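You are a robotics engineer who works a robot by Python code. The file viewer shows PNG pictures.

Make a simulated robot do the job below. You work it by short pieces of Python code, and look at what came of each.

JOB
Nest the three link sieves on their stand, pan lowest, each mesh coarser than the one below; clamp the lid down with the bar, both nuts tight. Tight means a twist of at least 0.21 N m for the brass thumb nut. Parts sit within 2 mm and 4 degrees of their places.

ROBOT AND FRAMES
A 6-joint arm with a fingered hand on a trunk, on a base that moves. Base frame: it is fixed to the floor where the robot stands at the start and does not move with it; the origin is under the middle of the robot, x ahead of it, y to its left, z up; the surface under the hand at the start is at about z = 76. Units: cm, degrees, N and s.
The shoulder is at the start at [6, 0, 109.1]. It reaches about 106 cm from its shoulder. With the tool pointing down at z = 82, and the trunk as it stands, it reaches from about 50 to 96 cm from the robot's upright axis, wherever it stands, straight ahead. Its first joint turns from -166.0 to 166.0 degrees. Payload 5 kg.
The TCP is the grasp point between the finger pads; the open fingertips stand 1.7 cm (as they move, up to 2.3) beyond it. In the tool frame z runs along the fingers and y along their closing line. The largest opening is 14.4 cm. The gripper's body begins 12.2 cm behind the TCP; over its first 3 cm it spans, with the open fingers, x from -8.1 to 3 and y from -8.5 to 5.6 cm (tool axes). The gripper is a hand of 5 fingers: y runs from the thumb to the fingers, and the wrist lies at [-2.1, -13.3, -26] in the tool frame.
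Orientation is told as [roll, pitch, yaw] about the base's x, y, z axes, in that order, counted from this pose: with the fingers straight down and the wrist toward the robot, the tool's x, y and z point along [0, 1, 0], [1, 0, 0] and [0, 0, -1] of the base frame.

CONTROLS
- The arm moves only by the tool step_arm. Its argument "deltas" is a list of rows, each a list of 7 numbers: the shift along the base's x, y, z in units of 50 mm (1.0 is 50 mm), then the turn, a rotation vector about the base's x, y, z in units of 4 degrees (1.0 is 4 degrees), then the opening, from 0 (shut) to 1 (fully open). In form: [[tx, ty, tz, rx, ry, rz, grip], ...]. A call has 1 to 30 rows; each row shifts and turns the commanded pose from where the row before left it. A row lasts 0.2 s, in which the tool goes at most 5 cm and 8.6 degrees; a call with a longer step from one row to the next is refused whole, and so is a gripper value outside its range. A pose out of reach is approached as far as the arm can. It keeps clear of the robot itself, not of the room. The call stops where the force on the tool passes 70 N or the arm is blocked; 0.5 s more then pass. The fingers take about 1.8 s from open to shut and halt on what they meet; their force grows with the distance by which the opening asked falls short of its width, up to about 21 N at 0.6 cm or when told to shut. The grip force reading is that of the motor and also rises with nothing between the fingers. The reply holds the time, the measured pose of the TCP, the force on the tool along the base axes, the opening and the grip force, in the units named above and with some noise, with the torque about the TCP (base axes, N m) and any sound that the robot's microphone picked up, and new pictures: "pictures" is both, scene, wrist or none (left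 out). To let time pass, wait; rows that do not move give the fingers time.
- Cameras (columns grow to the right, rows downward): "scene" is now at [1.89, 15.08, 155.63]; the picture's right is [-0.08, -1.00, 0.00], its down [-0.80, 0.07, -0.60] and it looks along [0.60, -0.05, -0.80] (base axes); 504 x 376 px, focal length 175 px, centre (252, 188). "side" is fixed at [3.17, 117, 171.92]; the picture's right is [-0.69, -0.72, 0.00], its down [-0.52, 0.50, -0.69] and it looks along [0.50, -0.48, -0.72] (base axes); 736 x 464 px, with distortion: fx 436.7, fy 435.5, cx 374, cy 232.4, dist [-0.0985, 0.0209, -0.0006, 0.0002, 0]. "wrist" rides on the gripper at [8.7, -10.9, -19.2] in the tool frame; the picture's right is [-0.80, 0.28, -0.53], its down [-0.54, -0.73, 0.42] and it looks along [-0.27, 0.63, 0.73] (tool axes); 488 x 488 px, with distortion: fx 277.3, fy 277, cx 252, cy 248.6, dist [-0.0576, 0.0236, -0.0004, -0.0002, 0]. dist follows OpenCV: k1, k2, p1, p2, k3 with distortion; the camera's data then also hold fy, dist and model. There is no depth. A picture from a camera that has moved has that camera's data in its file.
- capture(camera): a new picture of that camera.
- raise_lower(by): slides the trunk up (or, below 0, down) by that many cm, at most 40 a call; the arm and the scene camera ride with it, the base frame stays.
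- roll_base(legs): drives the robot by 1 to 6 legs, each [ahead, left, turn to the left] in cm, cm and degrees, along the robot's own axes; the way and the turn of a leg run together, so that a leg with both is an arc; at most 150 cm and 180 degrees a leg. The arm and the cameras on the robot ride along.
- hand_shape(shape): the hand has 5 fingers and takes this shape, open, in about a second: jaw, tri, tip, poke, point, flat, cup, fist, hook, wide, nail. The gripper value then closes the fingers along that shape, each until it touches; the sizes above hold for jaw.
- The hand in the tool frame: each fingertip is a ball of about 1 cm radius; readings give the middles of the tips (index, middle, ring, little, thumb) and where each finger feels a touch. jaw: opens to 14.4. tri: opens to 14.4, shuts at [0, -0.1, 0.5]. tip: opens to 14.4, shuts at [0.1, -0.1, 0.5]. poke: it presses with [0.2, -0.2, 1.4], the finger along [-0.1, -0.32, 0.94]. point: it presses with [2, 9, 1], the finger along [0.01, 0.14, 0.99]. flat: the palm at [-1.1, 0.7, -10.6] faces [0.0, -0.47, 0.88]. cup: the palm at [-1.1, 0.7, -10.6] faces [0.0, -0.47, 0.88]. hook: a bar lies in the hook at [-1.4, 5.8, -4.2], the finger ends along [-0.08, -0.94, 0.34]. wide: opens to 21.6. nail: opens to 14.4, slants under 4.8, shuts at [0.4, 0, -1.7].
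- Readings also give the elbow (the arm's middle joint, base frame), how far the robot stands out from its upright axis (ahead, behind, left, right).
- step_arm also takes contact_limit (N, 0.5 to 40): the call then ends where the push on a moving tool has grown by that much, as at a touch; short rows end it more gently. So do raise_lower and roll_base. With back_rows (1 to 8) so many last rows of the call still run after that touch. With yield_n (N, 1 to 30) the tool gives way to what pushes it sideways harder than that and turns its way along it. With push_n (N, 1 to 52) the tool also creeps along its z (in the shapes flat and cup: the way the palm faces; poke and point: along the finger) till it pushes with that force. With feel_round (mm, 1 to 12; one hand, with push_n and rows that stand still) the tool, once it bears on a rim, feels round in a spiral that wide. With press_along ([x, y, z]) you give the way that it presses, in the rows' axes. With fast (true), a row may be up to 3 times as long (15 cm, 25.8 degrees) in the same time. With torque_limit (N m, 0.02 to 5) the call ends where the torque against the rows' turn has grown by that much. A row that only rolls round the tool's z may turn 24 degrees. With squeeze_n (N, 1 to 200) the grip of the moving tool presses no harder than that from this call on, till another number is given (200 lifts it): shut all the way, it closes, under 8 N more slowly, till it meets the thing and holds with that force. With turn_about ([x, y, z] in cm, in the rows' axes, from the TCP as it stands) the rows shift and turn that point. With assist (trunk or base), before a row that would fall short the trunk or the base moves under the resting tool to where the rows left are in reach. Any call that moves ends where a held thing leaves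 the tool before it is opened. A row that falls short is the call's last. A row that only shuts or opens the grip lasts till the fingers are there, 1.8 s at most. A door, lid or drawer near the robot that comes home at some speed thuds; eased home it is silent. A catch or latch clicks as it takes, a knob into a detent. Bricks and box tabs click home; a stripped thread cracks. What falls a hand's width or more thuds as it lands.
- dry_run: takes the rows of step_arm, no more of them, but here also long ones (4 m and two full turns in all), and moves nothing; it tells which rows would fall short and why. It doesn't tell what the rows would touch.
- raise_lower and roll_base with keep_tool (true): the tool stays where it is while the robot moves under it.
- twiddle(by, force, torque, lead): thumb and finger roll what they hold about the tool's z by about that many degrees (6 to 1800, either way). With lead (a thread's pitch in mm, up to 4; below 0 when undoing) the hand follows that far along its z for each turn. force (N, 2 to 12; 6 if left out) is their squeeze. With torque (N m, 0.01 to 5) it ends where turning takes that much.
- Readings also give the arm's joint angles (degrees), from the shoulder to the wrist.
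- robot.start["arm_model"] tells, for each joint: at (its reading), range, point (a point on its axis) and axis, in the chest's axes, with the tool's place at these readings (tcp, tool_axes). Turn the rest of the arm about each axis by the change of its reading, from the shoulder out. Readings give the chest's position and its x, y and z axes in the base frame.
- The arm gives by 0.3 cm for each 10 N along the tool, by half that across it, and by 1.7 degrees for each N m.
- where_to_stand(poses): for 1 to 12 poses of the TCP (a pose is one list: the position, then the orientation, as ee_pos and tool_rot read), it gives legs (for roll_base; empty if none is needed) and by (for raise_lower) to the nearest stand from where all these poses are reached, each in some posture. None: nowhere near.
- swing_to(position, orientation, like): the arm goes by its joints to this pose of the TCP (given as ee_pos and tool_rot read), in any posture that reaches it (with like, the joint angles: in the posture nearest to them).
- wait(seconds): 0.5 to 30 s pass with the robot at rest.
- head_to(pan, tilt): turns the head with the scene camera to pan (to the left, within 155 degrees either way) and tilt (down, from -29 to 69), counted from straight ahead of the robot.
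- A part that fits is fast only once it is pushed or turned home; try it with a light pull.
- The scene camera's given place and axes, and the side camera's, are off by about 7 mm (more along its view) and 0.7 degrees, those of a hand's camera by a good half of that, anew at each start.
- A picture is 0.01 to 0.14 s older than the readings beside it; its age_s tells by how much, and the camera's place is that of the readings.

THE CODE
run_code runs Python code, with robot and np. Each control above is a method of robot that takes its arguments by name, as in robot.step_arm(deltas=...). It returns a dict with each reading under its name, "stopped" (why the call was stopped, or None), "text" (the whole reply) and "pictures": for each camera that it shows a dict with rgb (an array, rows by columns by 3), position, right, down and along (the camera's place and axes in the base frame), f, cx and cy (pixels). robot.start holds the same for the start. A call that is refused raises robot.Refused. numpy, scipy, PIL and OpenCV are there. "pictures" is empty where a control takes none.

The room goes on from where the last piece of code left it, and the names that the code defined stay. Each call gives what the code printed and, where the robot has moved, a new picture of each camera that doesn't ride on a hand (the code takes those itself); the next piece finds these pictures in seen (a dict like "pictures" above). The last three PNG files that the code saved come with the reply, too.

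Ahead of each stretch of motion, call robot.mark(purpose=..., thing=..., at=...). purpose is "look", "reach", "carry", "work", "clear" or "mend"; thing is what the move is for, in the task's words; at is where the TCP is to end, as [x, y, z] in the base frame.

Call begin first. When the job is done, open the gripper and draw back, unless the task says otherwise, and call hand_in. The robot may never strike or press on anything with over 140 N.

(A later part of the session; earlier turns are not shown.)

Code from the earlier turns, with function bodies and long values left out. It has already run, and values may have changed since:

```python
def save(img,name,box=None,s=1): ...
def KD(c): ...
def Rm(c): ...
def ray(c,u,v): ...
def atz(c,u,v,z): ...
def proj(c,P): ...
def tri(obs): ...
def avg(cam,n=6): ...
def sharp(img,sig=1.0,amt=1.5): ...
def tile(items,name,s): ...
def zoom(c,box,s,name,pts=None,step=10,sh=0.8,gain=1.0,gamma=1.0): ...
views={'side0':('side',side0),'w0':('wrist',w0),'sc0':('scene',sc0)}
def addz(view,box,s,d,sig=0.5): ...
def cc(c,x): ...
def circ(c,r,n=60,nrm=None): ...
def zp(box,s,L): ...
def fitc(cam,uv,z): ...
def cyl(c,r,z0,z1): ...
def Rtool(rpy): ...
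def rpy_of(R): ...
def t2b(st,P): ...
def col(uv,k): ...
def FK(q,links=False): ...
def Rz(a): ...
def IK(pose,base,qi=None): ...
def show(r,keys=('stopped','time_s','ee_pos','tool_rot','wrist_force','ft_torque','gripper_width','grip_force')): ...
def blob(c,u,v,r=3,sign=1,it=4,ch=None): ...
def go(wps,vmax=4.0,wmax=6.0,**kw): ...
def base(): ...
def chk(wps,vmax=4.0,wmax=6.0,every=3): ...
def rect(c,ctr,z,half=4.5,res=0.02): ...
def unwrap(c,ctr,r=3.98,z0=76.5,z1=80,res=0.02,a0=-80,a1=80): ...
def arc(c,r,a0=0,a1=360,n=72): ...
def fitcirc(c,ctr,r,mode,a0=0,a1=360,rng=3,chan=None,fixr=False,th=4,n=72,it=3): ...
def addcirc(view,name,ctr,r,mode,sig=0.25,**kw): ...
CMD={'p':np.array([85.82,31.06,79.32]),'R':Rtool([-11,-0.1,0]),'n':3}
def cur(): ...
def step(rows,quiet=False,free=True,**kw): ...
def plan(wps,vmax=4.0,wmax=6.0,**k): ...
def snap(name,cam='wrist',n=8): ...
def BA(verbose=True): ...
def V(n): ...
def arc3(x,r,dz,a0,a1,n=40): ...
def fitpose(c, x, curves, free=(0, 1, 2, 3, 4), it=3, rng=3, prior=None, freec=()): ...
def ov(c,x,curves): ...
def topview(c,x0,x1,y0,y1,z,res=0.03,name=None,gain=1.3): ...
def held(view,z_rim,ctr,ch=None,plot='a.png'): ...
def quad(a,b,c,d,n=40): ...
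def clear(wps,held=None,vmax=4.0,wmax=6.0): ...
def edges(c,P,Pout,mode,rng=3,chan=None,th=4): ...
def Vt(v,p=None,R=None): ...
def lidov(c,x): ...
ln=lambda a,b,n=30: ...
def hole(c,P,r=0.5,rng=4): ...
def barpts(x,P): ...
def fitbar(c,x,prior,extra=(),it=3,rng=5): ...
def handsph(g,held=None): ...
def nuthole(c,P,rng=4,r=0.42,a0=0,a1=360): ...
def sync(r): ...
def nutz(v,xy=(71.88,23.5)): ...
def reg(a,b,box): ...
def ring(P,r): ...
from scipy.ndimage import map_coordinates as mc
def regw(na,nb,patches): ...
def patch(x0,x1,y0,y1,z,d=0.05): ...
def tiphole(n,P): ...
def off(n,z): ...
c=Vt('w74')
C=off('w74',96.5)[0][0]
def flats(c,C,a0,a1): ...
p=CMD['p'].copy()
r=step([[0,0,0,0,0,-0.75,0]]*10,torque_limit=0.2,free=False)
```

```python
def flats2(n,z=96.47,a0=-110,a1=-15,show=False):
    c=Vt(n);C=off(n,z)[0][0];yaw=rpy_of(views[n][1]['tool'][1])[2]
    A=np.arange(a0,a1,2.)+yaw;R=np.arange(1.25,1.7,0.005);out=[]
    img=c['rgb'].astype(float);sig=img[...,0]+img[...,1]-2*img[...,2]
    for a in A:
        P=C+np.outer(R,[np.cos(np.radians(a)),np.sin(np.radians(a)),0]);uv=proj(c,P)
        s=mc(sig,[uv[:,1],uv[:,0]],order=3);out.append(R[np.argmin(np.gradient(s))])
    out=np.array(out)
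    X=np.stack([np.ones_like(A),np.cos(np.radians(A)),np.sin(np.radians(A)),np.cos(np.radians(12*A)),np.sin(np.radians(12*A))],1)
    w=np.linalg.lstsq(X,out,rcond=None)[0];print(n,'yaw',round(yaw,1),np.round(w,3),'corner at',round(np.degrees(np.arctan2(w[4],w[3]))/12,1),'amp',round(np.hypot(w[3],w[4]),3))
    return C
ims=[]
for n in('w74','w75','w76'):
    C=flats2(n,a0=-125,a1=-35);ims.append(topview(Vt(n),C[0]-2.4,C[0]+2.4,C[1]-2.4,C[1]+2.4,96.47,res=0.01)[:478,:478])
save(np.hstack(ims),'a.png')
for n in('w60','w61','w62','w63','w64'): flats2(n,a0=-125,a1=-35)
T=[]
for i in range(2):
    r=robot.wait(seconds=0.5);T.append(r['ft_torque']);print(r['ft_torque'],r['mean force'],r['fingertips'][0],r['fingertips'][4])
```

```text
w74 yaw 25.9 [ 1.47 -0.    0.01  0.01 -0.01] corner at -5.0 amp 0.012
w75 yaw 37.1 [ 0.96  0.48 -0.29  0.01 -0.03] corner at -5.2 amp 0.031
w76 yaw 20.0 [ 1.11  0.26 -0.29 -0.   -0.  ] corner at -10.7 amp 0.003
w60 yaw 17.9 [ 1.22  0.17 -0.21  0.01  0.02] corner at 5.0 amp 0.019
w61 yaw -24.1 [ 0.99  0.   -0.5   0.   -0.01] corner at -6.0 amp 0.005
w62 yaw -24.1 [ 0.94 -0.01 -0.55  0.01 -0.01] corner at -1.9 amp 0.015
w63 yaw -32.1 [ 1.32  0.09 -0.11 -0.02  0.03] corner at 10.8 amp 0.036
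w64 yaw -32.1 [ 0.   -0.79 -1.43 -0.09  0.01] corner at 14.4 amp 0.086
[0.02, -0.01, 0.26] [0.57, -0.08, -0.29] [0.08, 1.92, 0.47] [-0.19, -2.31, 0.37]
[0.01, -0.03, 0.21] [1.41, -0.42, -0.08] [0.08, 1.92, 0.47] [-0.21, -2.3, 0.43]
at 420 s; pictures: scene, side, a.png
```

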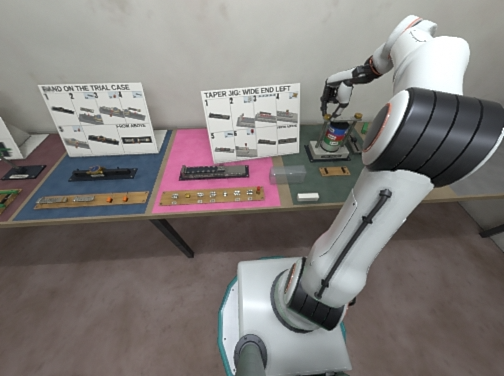

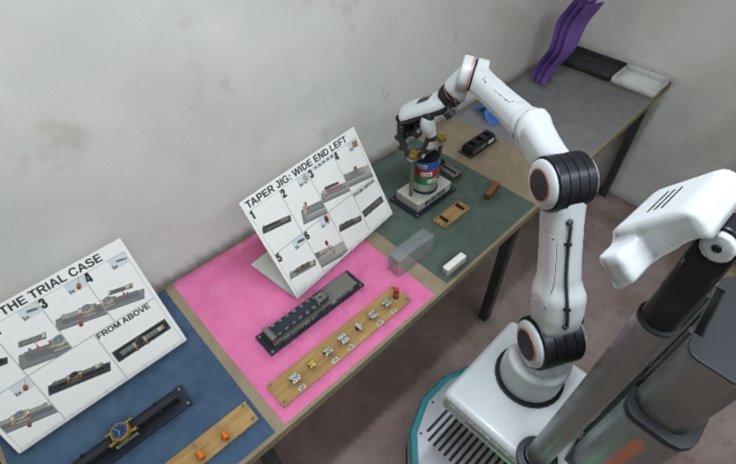

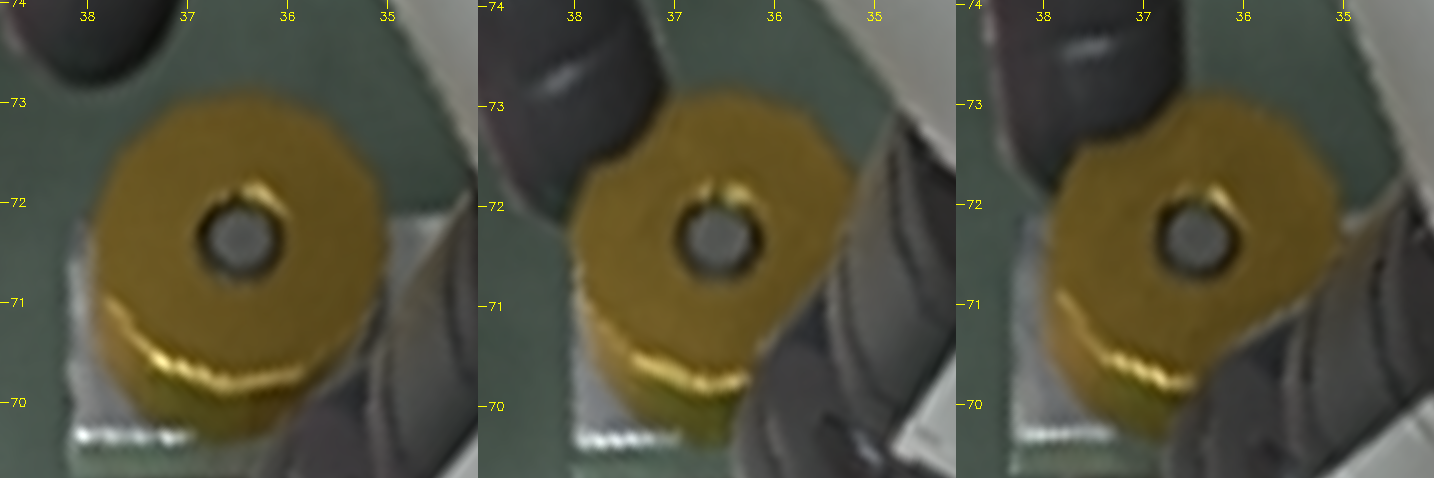

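```python
r=step([[0,0,0,0,0,-0.35,0]]*5+[[0,0,0,0,0,0,0]]*2,squeeze_n=22,torque_limit=0.08,free=False);print(r['fingertips'],r['touch'],r['mean force'] if 'mean force' in r else None)
r=robot.wait(seconds=0.5);print(r['ft_torque'],r['mean force'],r['fingertips'][0],r['fingertips'][4])
W=snap('w77')
ims=[]
for n in('w75','w76','w77'):
    C=flats2(n,a0=-80,a1=-25);ims.append(topview(Vt(n),C[0]-2.4,C[0]+2.4,C[1]-2.4,C[1]+2.4,96.47,res=0.01)[:478,:478])
save(np.hstack(ims),'a.png')
```

```text
{'stopped': None, 'time_s': 421.4, 'ee_pos': [71.53, 36.59, 96.54], 'tool_rot': [0.3, 0.3, 13.3], 'wrist_force': [-0.1, -2.2, -0.7], 'ft_torque': [-0.02, -0.01, 0.32], 'gripper_width': 2.4, 'grip_force': 21.1}
  dev [ 0.    0.   -0.04] [-0.41  0.01  0.3 ] est [71.53 36.59 96.58] [ 0.7  0.2 13. ] {'mean force': [0.53, -2.78, 0.56], 'touch': [[0.0, 1.27, 0.48], None, None, None, [0.02, -1.47, 0.47]]}
[[0.08, 1.92, 0.47], [-1.24, -0.22, -8.33], [-3.61, -0.67, -9.32], [-5.13, -0.81, -10.03], [-0.13, -2.38, 0.49]] [[0.0, 1.27, 0.48], None, None, None, [0.02, -1.47, 0.47]] [0.53, -2.78, 0.56]
[-0.03, -0.01, 0.36] [0.71, -2.82, 0.55] [0.08, 1.92, 0.47] [-0.02, -2.28, 0.33]
w75 yaw 37.1 [ 1.42  0.06 -0.04  0.01 -0.01] corner at -3.6 amp 0.012
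w76 yaw 20.0 [ 1.47 -0.01 -0.02 -0.01 -0.01] corner at -10.4 amp 0.015
w77 yaw 13.0 [ 1.42  0.04 -0.04 -0.01 -0.01] corner at -12.7 amp 0.01
at 422 s; pictures: scene, side, a.png
```

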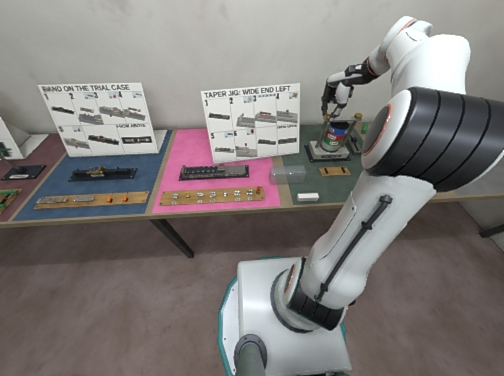

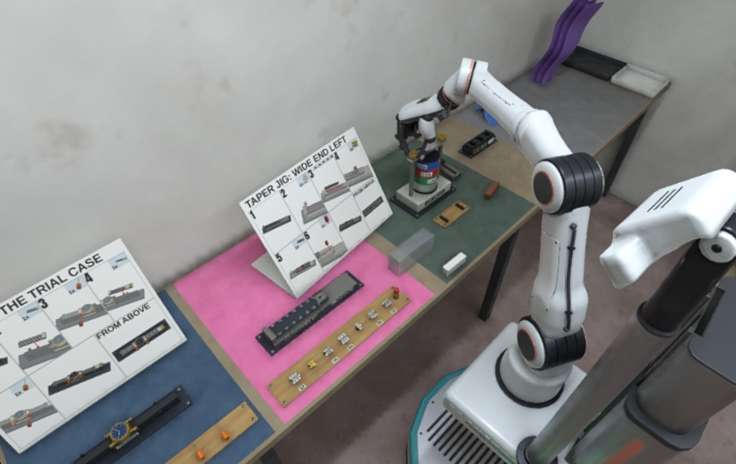

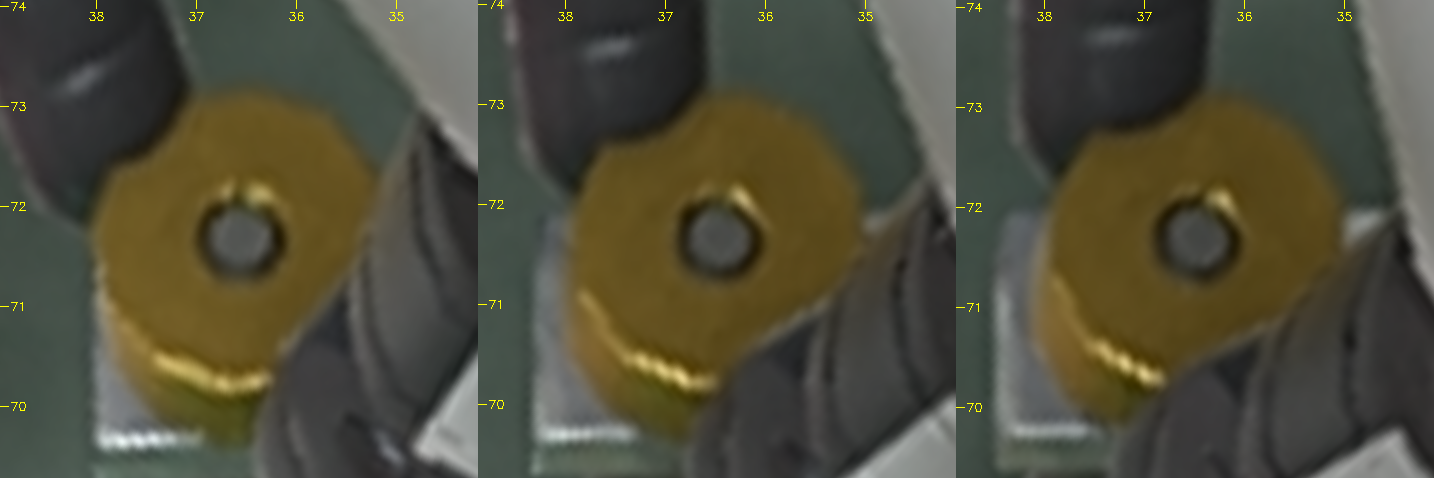

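```python
def flats3(n,P,a0,a1):
    c=Vt(n);C=nuthole(c,np.array(P))[0]
    A=np.arange(a0,a1,2.);R=np.arange(1.25,1.7,0.005);out=[]
    img=c['rgb'].astype(float);sig=img[...,0]+img[...,1]-2*img[...,2]
    for a in A:
        Q=C+np.outer(R,[np.cos(np.radians(a)),np.sin(np.radians(a)),0]);uv=proj(c,Q)
        s=mc(sig,[uv[:,1],uv[:,0]],order=3);out.append(R[np.argmin(np.gradient(s))])
    out=np.array(out)
    X=np.stack([np.ones_like(A),np.cos(np.radians(A)),np.sin(np.radians(A)),np.cos(np.radians(12*A)),np.sin(np.radians(12*A))],1)
    w=np.linalg.lstsq(X,out,rcond=None)[0];print(n,np.round(C,2),np.round(w,3),'corner at',round(np.degrees(np.arctan2(w[4],w[3]))/12,1),'amp',round(np.hypot(w[3],w[4]),3))
    return C
ims=[]
for n,P,a0,a1 in(('w64',[71.57,23.2,96.5],-95,30),('w74',[71.7,23.55,96.5],-150,20),('w77',[71.7,23.55,96.5],-150,20)):
    C=flats3(n,P,a0,a1);ims.append(topview(Vt(n),C[0]-2.4,C[0]+2.4,C[1]-2.4,C[1]+2.4,96.5,res=0.01)[:478,:478])
save(np.hstack(ims),'a.png')
print(off('w77',96.47),off('w76',96.47),off('w75',96.47))
```

```text
w64 [71.57 23.2  96.5 ] [ 1.42  0.06  0.01 -0.    0.01] corner at 8.1 amp 0.009
w74 [71.7  23.61 96.5 ] [ 1.47 -0.01  0.02  0.    0.02] corner at 6.9 amp 0.018
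w77 [71.66 23.63 96.5 ] [ 1.48 -0.02  0.08  0.01  0.01] corner at 5.2 amp 0.014
((array([71.67, 36.49, 96.47]), 0.439, 0.011, 30), array([-0.13,  0.12,  0.11])) ((array([71.65, 36.48, 96.47]), 0.432, 0.01, 30), array([-0.15,  0.07,  0.11])) ((array([71.67, 36.56, 96.47]), 0.444, 0.009, 30), array([-0.  ,  0.16,  0.2 ]))
at 422 s; pictures: a.png
```

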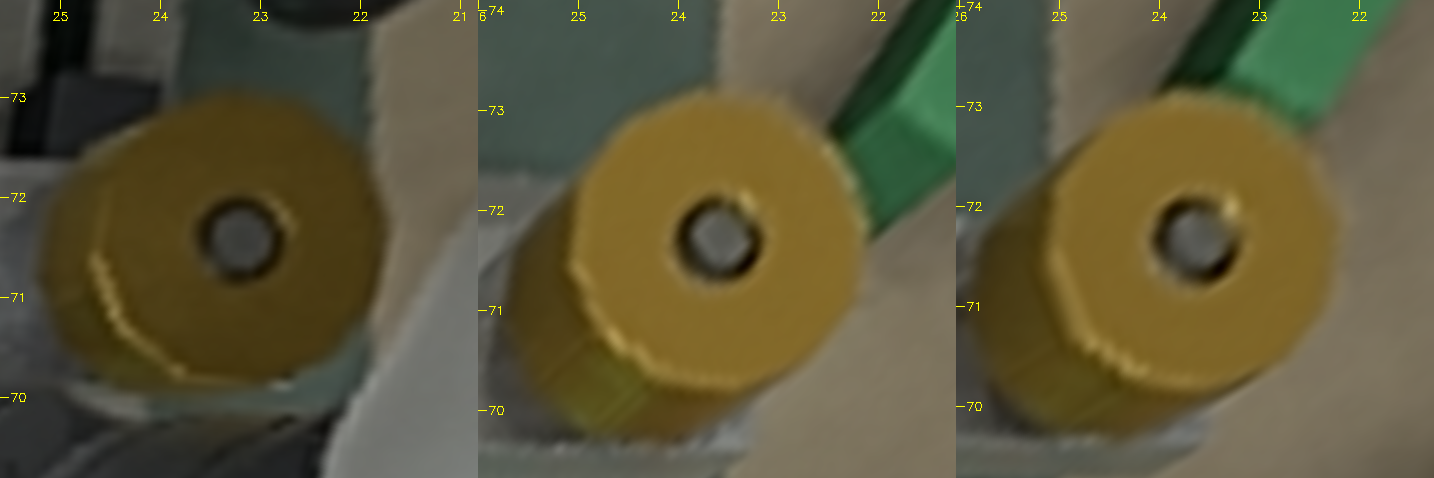

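```python
robot.mark(purpose='clear',thing='left thumb nut',at=[71.55,35.5,98.3])
r=step([[0,0,0,0,0,0,0.30]],free=False)
CMD['R']=Rtool([0.4,0.2,13.1])
robot.mark(purpose='reach',thing='right thumb nut',at=[71.6,23.67,96.65])
r=go([([71.55,35.6,98.4],[0,0,13],0.30),([71.58,30,99.2],[0,0,15],0.30),([71.6,24.4,98.4],[0,0,18],0.29),([71.6,23.67,96.68],[0,0,19],0.28)],vmax=2.0,wmax=5)
W=snap('w78')
print(off('w78',96.47));flats2('w78',a0=-100,a1=-20)
zoom(V('w78'),(190,255,285,355),7,'a.png',gamma=0.7);
```

```text
{'stopped': None, 'time_s': 423.4, 'ee_pos': [71.52, 36.69, 96.66], 'tool_rot': [0.4, 0.3, 12.7], 'wrist_force': [0.2, 0.4, -0.4], 'ft_torque': [0.01, 0.02, 0.02], 'gripper_width': 4.4, 'grip_force': 0.1}
  dev [-0.01  0.1   0.08] [-0.31  0.03 -0.3 ] est [71.53 36.59 96.58] [ 0.7  0.2 13. ] {'mean force': [0.12, -0.89, 0.04]}
{'stopped': None, 'time_s': 425.9, 'ee_pos': [71.68, 23.66, 96.59], 'tool_rot': [0.3, 0.2, 18.4], 'wrist_force': [0.4, 0.9, -0.7], 'ft_torque': [0.01, 0.0, -0.02], 'gripper_width': 4.18, 'grip_force': 0.0}
  dev [ 0.08 -0.01 -0.09] [ 0.22  0.29 -0.6 ] est [71.64 23.66 96.64] [ 0.15  0.1  18.7 ] {}
((array([71.86, 23.68, 96.47]), 0.436, 0.017, 30), array([-0.06,  0.21,  0.16]))
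w78 yaw 18.7 [ 1.44  0.04 -0.04 -0.01  0.01] corner at 9.3 amp 0.012
at 426 s; pictures: scene, side, a.png
```

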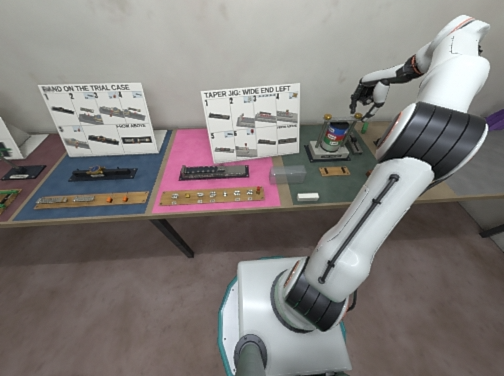

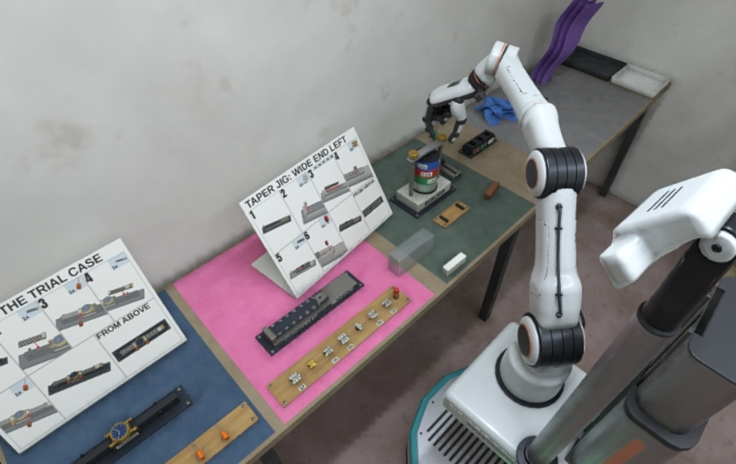

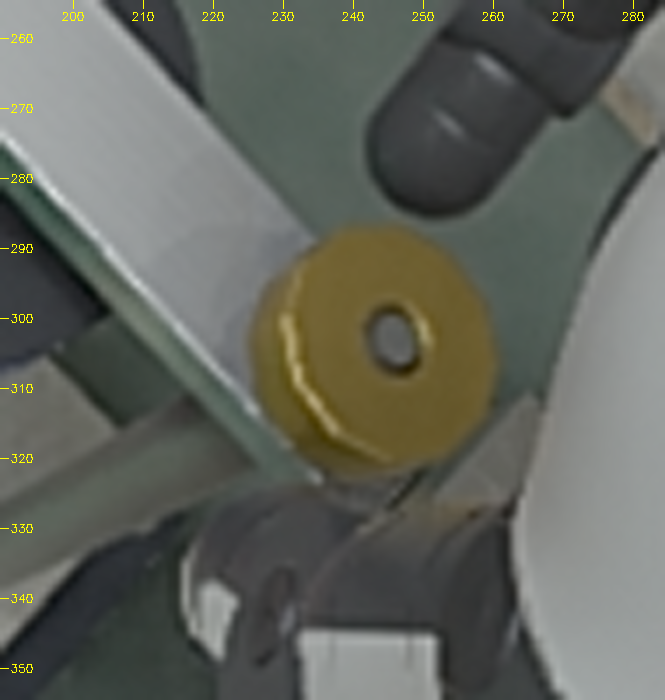

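```python
robot.mark(purpose='work',thing='right thumb nut',at=[71.7,23.68,96.63])
r=step([[0.012,0.004,0,0,0,0.5,0.25]]+[[0,0,0,0,0,0,0.0]]*3,squeeze_n=22,free=False)
print(r['fingertips'])
t0=r['ft_torque'][2]
W=snap('w79')
r=step([[0,0,0,0,0,-0.5,0]]*12,torque_limit=round(float(np.clip(0.27-t0,0.24,0.34)),2),free=False);print(r['fingertips'])
r=robot.wait(seconds=0.5);print(r['ft_torque'],r['mean force'],r['fingertips'][0],r['fingertips'][4])
W=snap('w80')
ims=[]
for n in('w78','w79','w80'):
    C=flats2(n,a0=-80,a1=-25);ims.append(topview(Vt(n),C[0]-2.4,C[0]+2.4,C[1]-2.4,C[1]+2.4,96.47,res=0.01)[:478,:478])
save(np.hstack(ims),'a.png')
```

```text
{'stopped': None, 'time_s': 428.4, 'ee_pos': [71.72, 23.64, 96.59], 'tool_rot': [0.2, 0.0, 20.4], 'wrist_force': [0.4, -0.8, -0.8], 'ft_torque': [0.0, 0.0, 0.05], 'gripper_width': 2.42, 'grip_force': 21.1}
  dev [ 0.02 -0.04 -0.05] [ 0.08 -0.08 -0.3 ] est [71.7  23.68 96.64] [ 0.15  0.1  20.7 ] {'mean force': [-0.91, -0.77, -0.05], 'touch': [[0.04, 1.4, 0.48], None, None, None, [0.15, -1.44, 0.34]]}
[[0.12, 2.09, 0.47], [-1.25, -0.35, -8.14], [-3.5, -0.88, -9.19], [-5.21, -0.89, -9.81], [-0.04, -2.21, 0.41]]
{'stopped': 'stopped in row 7: the torque grew by the amount asked; the commanded pose is now the measured one', 'time_s': 430.6, 'ee_pos': [71.67, 23.67, 96.45], 'tool_rot': [0.4, 0.0, 8.6], 'wrist_force': [-1.2, 1.8, 0.1], 'ft_torque': [0.05, 0.04, 0.33], 'gripper_width': 2.25, 'grip_force': 20.8}
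  dev [-0.03 -0.01 -0.19] [ 0.25 -0.09 11.9 ] est [71.67 23.67 96.45] [0.4 0.  8.6] {'touch': [[-0.15, 1.38, 0.52], None, None, None, [-0.18, -1.52, 0.37]]}
[[0.12, 2.09, 0.47], [-1.26, -0.27, -8.41], [-3.52, -0.62, -9.33], [-5.21, -0.85, -10.02], [-0.31, -2.36, 0.46]]
[0.03, -0.01, 0.34] [-0.92, 1.94, -0.19] [0.12, 2.09, 0.47] [-0.31, -2.36, 0.46]
w78 yaw 18.7 [ 1.42  0.07 -0.04 -0.    0.02] corner at 8.3 amp 0.018
w79 yaw 20.7 [ 1.44  0.03 -0.06 -0.    0.01] corner at 7.7 amp 0.015
w80 yaw 8.6 [ 1.52 -0.04  0.04  0.    0.01] corner at 7.1 amp 0.009
at 431 s; pictures: scene, side, a.png
```

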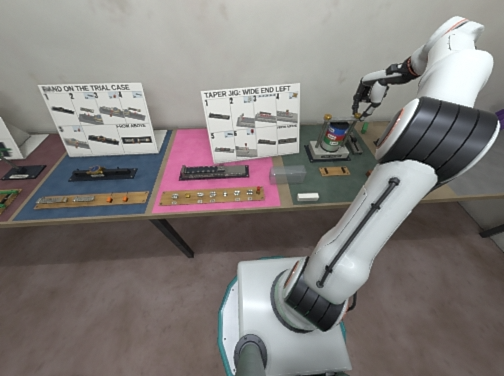

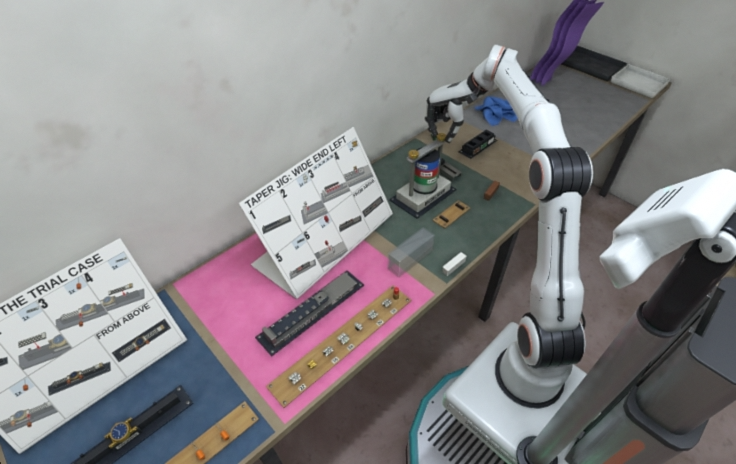

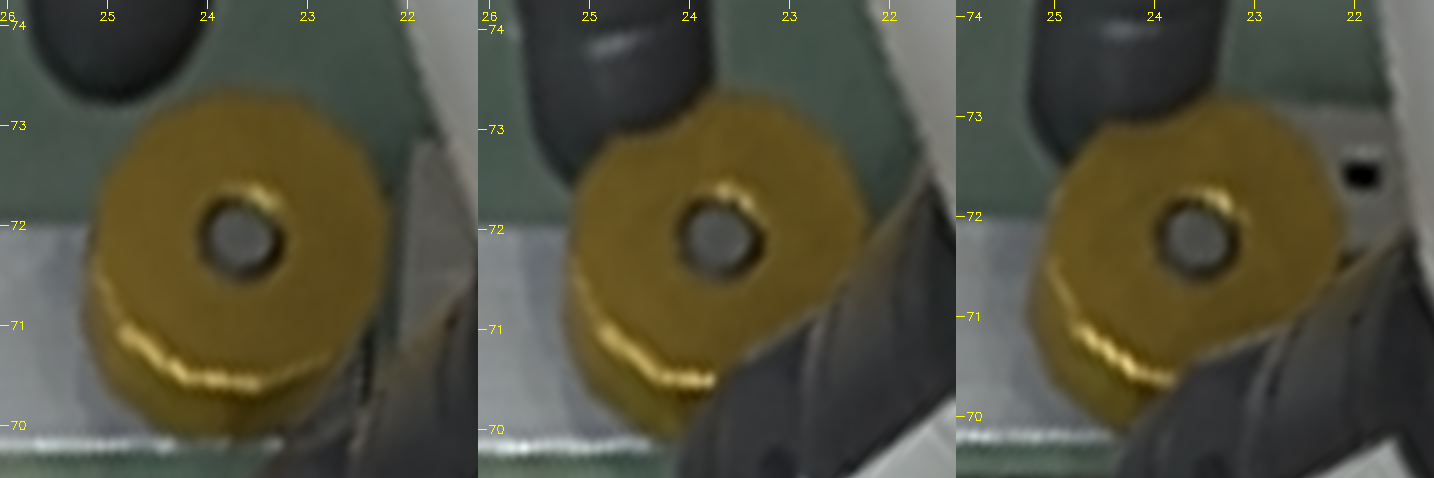

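```python
robot.mark(purpose='clear',thing='right thumb nut',at=[60,21,105])
r=step([[0,0,0,0,0,0,0.30]],free=False)
Wp=[([71.67,23.67,100],[0,0,8],0.33),([67,22.5,104],[0,0,4],0.6),([60,21,105],[0,0,0],1.0)]
clear(Wp)
r=go(Wp,vmax=3.0,wmax=5)
W=snap('w81',n=12);S=snap('s81','side',16);C=snap('sc81','scene',16)
zoom(W,(0,100,330,430),3.5,'a.png',gamma=0.8,step=20)
save(np.hstack([zoom(S,(385,115,470,225),7,None,gamma=0.8),zoom(C,(298,95,383,205),7,None,gamma=0.8)]),'c.png')
```

```text
{'stopped': None, 'time_s': 432.6, 'ee_pos': [71.7, 23.81, 96.55], 'tool_rot': [0.4, -0.2, 8.1], 'wrist_force': [0.2, 0.5, 0.6], 'ft_torque': [-0.01, -0.02, -0.01], 'gripper_width': 4.35, 'grip_force': 0.0}
  dev [0.03 0.14 0.1 ] [ 0.03 -0.2  -0.5 ] est [71.67 23.67 96.45] [0.4 0.  8.6] {'mean force': [-0.18, 0.51, 0.13]}
postR 1.7 [71.7 23.7 96.4] [0.9 3.3 0.5]
stack 2.7 [71.7 23.7 96.4] [0.9 3.3 0.5]
bar 0.7 [71.7 23.7 96.4] [0.9 3.3 0.5]
{'stopped': None, 'time_s': 434.9, 'ee_pos': [60.03, 20.99, 105.16], 'tool_rot': [-0.1, 0.1, -0.4], 'wrist_force': [-0.1, -0.7, -0.3], 'ft_torque': [-0.01, 0.03, 0.0], 'gripper_width': 13.12, 'grip_force': 0.0}
  dev [ 0.03 -0.01  0.16] [-0.1  0.1 -0.4] est [ 60.02  20.99 105.08] [-0.05  0.05 -0.2 ] {}
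at 439 s; pictures: scene, side, a.png, c.png
```

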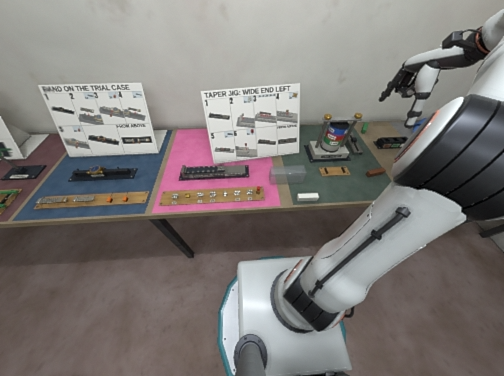

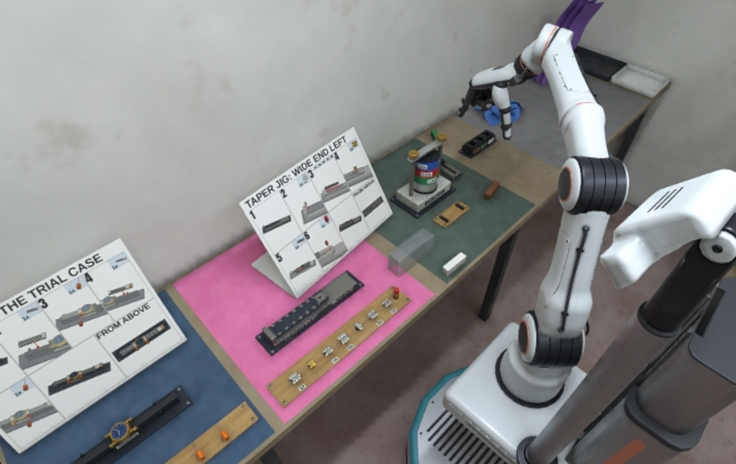

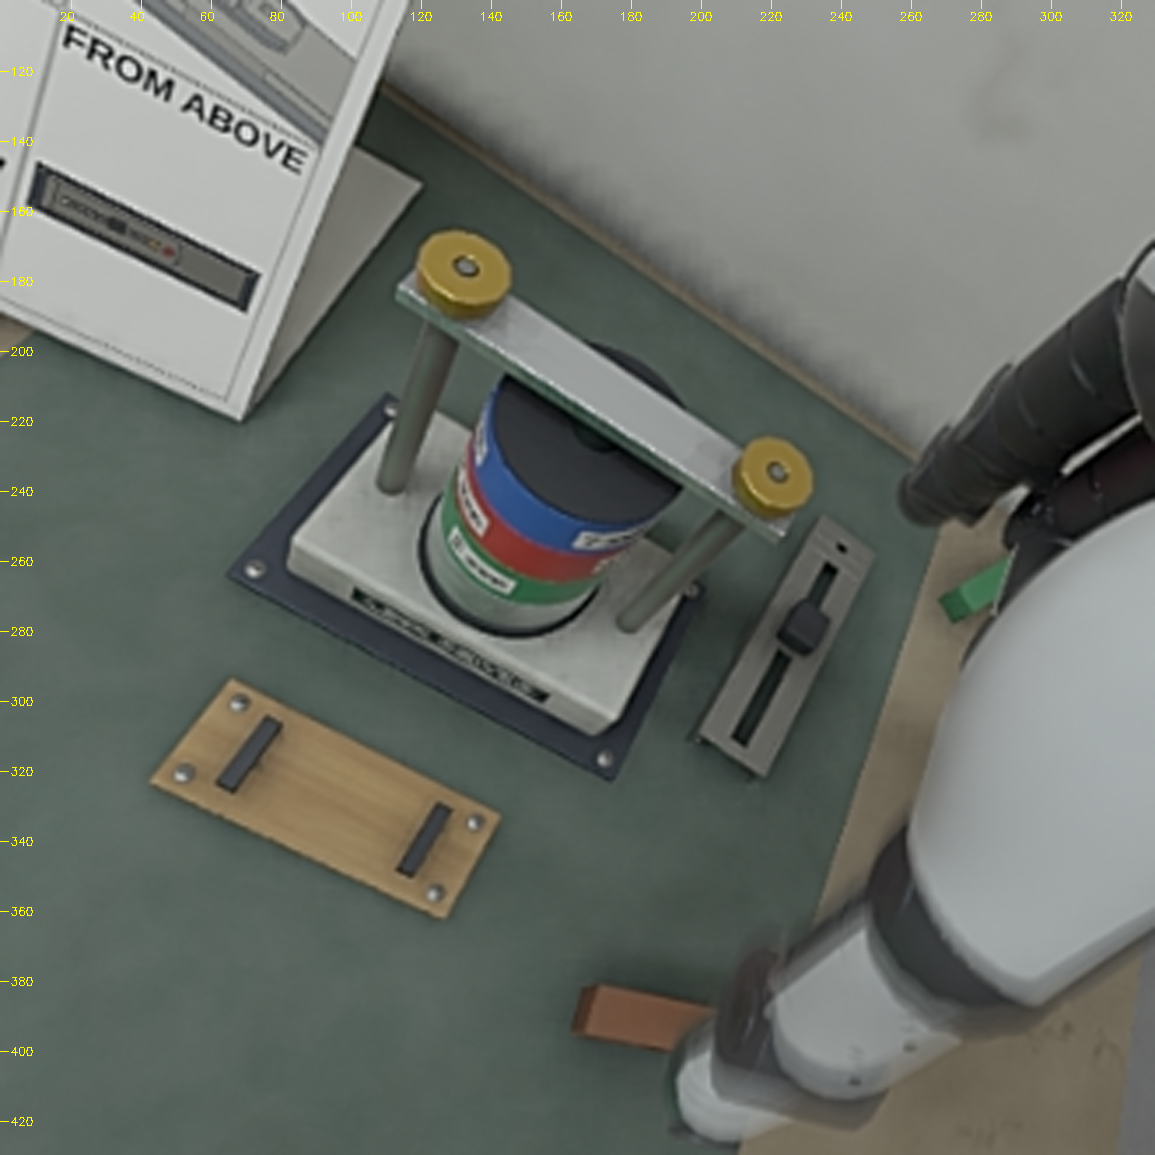

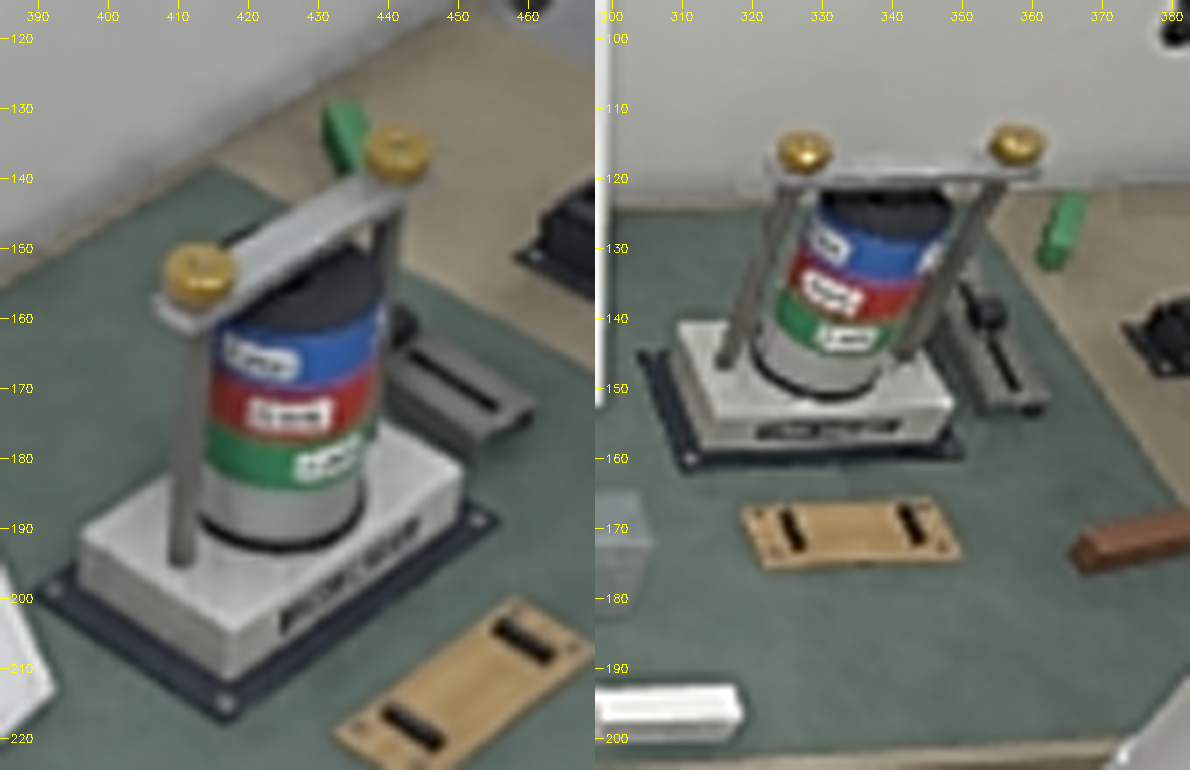

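```python
c=Vt('w81')
L=nuthole(c,np.array([71.7,36.45,96.47]),rng=3);R=nuthole(c,np.array([71.8,23.58,96.47]),rng=3);print(L,R)
# front top edge of the bar, as a line at fixed x: height along y
img=c['rgb'].mean(2).astype(float);Zs=np.arange(93.8,95.8,0.02);res=[]
for y in np.arange(25.5,35,1.0):
    prof=0
    for dy in(-.3,-.15,0,.15,.3):
        P=np.stack([np.full_like(Zs,70.62+(30-y)*0.008),np.full_like(Zs,y+dy),Zs],1);uv=proj(c,P);prof=prof+mc(img,[uv[:,1],uv[:,0]],order=3)
    res.append((y,Zs[np.argmax(np.gradient(prof))]))
res=np.array(res);print(res.T);print('slope deg',np.degrees(np.arctan(np.polyfit(res[:,0],res[:,1],1)[0])))
s0=robot.start['pictures']['side']['rgb'];s1=views['s81'][1]['rgb']
save(np.vstack([zoom(s0.astype(float),(0,60,680,464),1.7,None,step=0),zoom(s1.astype(float),(0,60,680,464),1.7,None,step=0)]),'a.png')
```

```text
(array([71.7 , 36.54, 96.47]), 0.435, 0.012, 30) (array([71.85, 23.73, 96.47]), 0.454, 0.013, 30)
[[25.5  26.5  27.5  28.5  29.5  30.5  31.5  32.5  33.5  34.5 ]
 [94.92 94.9  94.9  94.92 94.92 94.92 94.92 94.94 94.92 94.94]]
slope deg 0.18056791945194137
at 439 s; pictures: a.png
```

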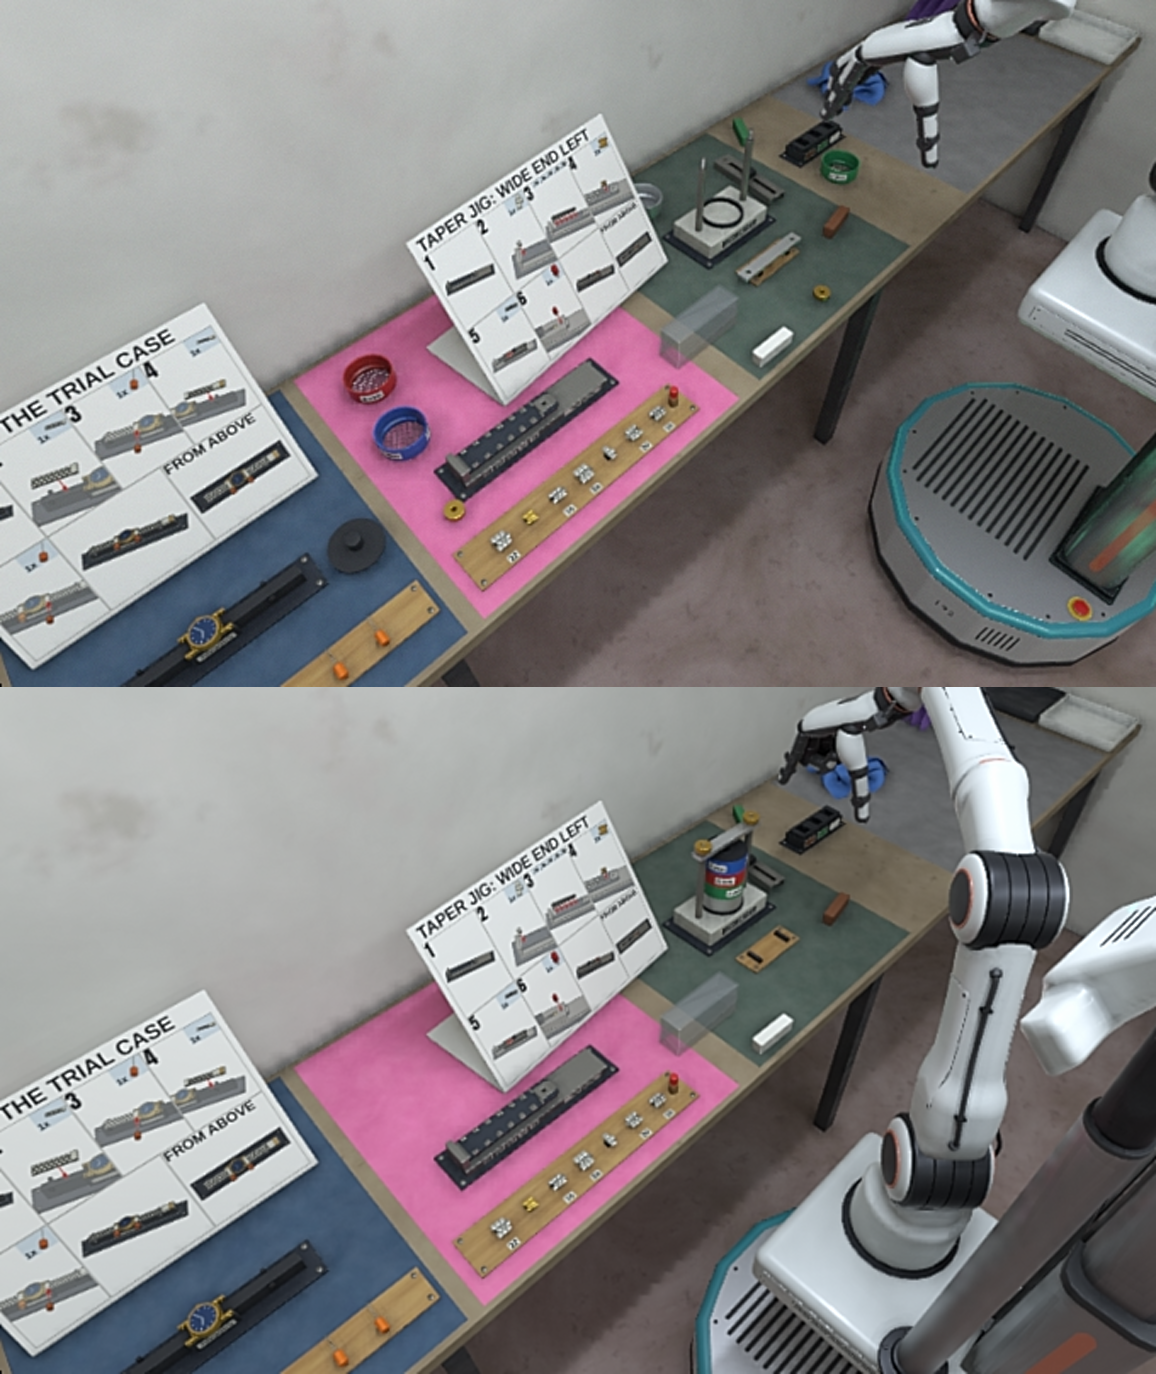

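Request:
hand_in()

```text
Handed in.
```

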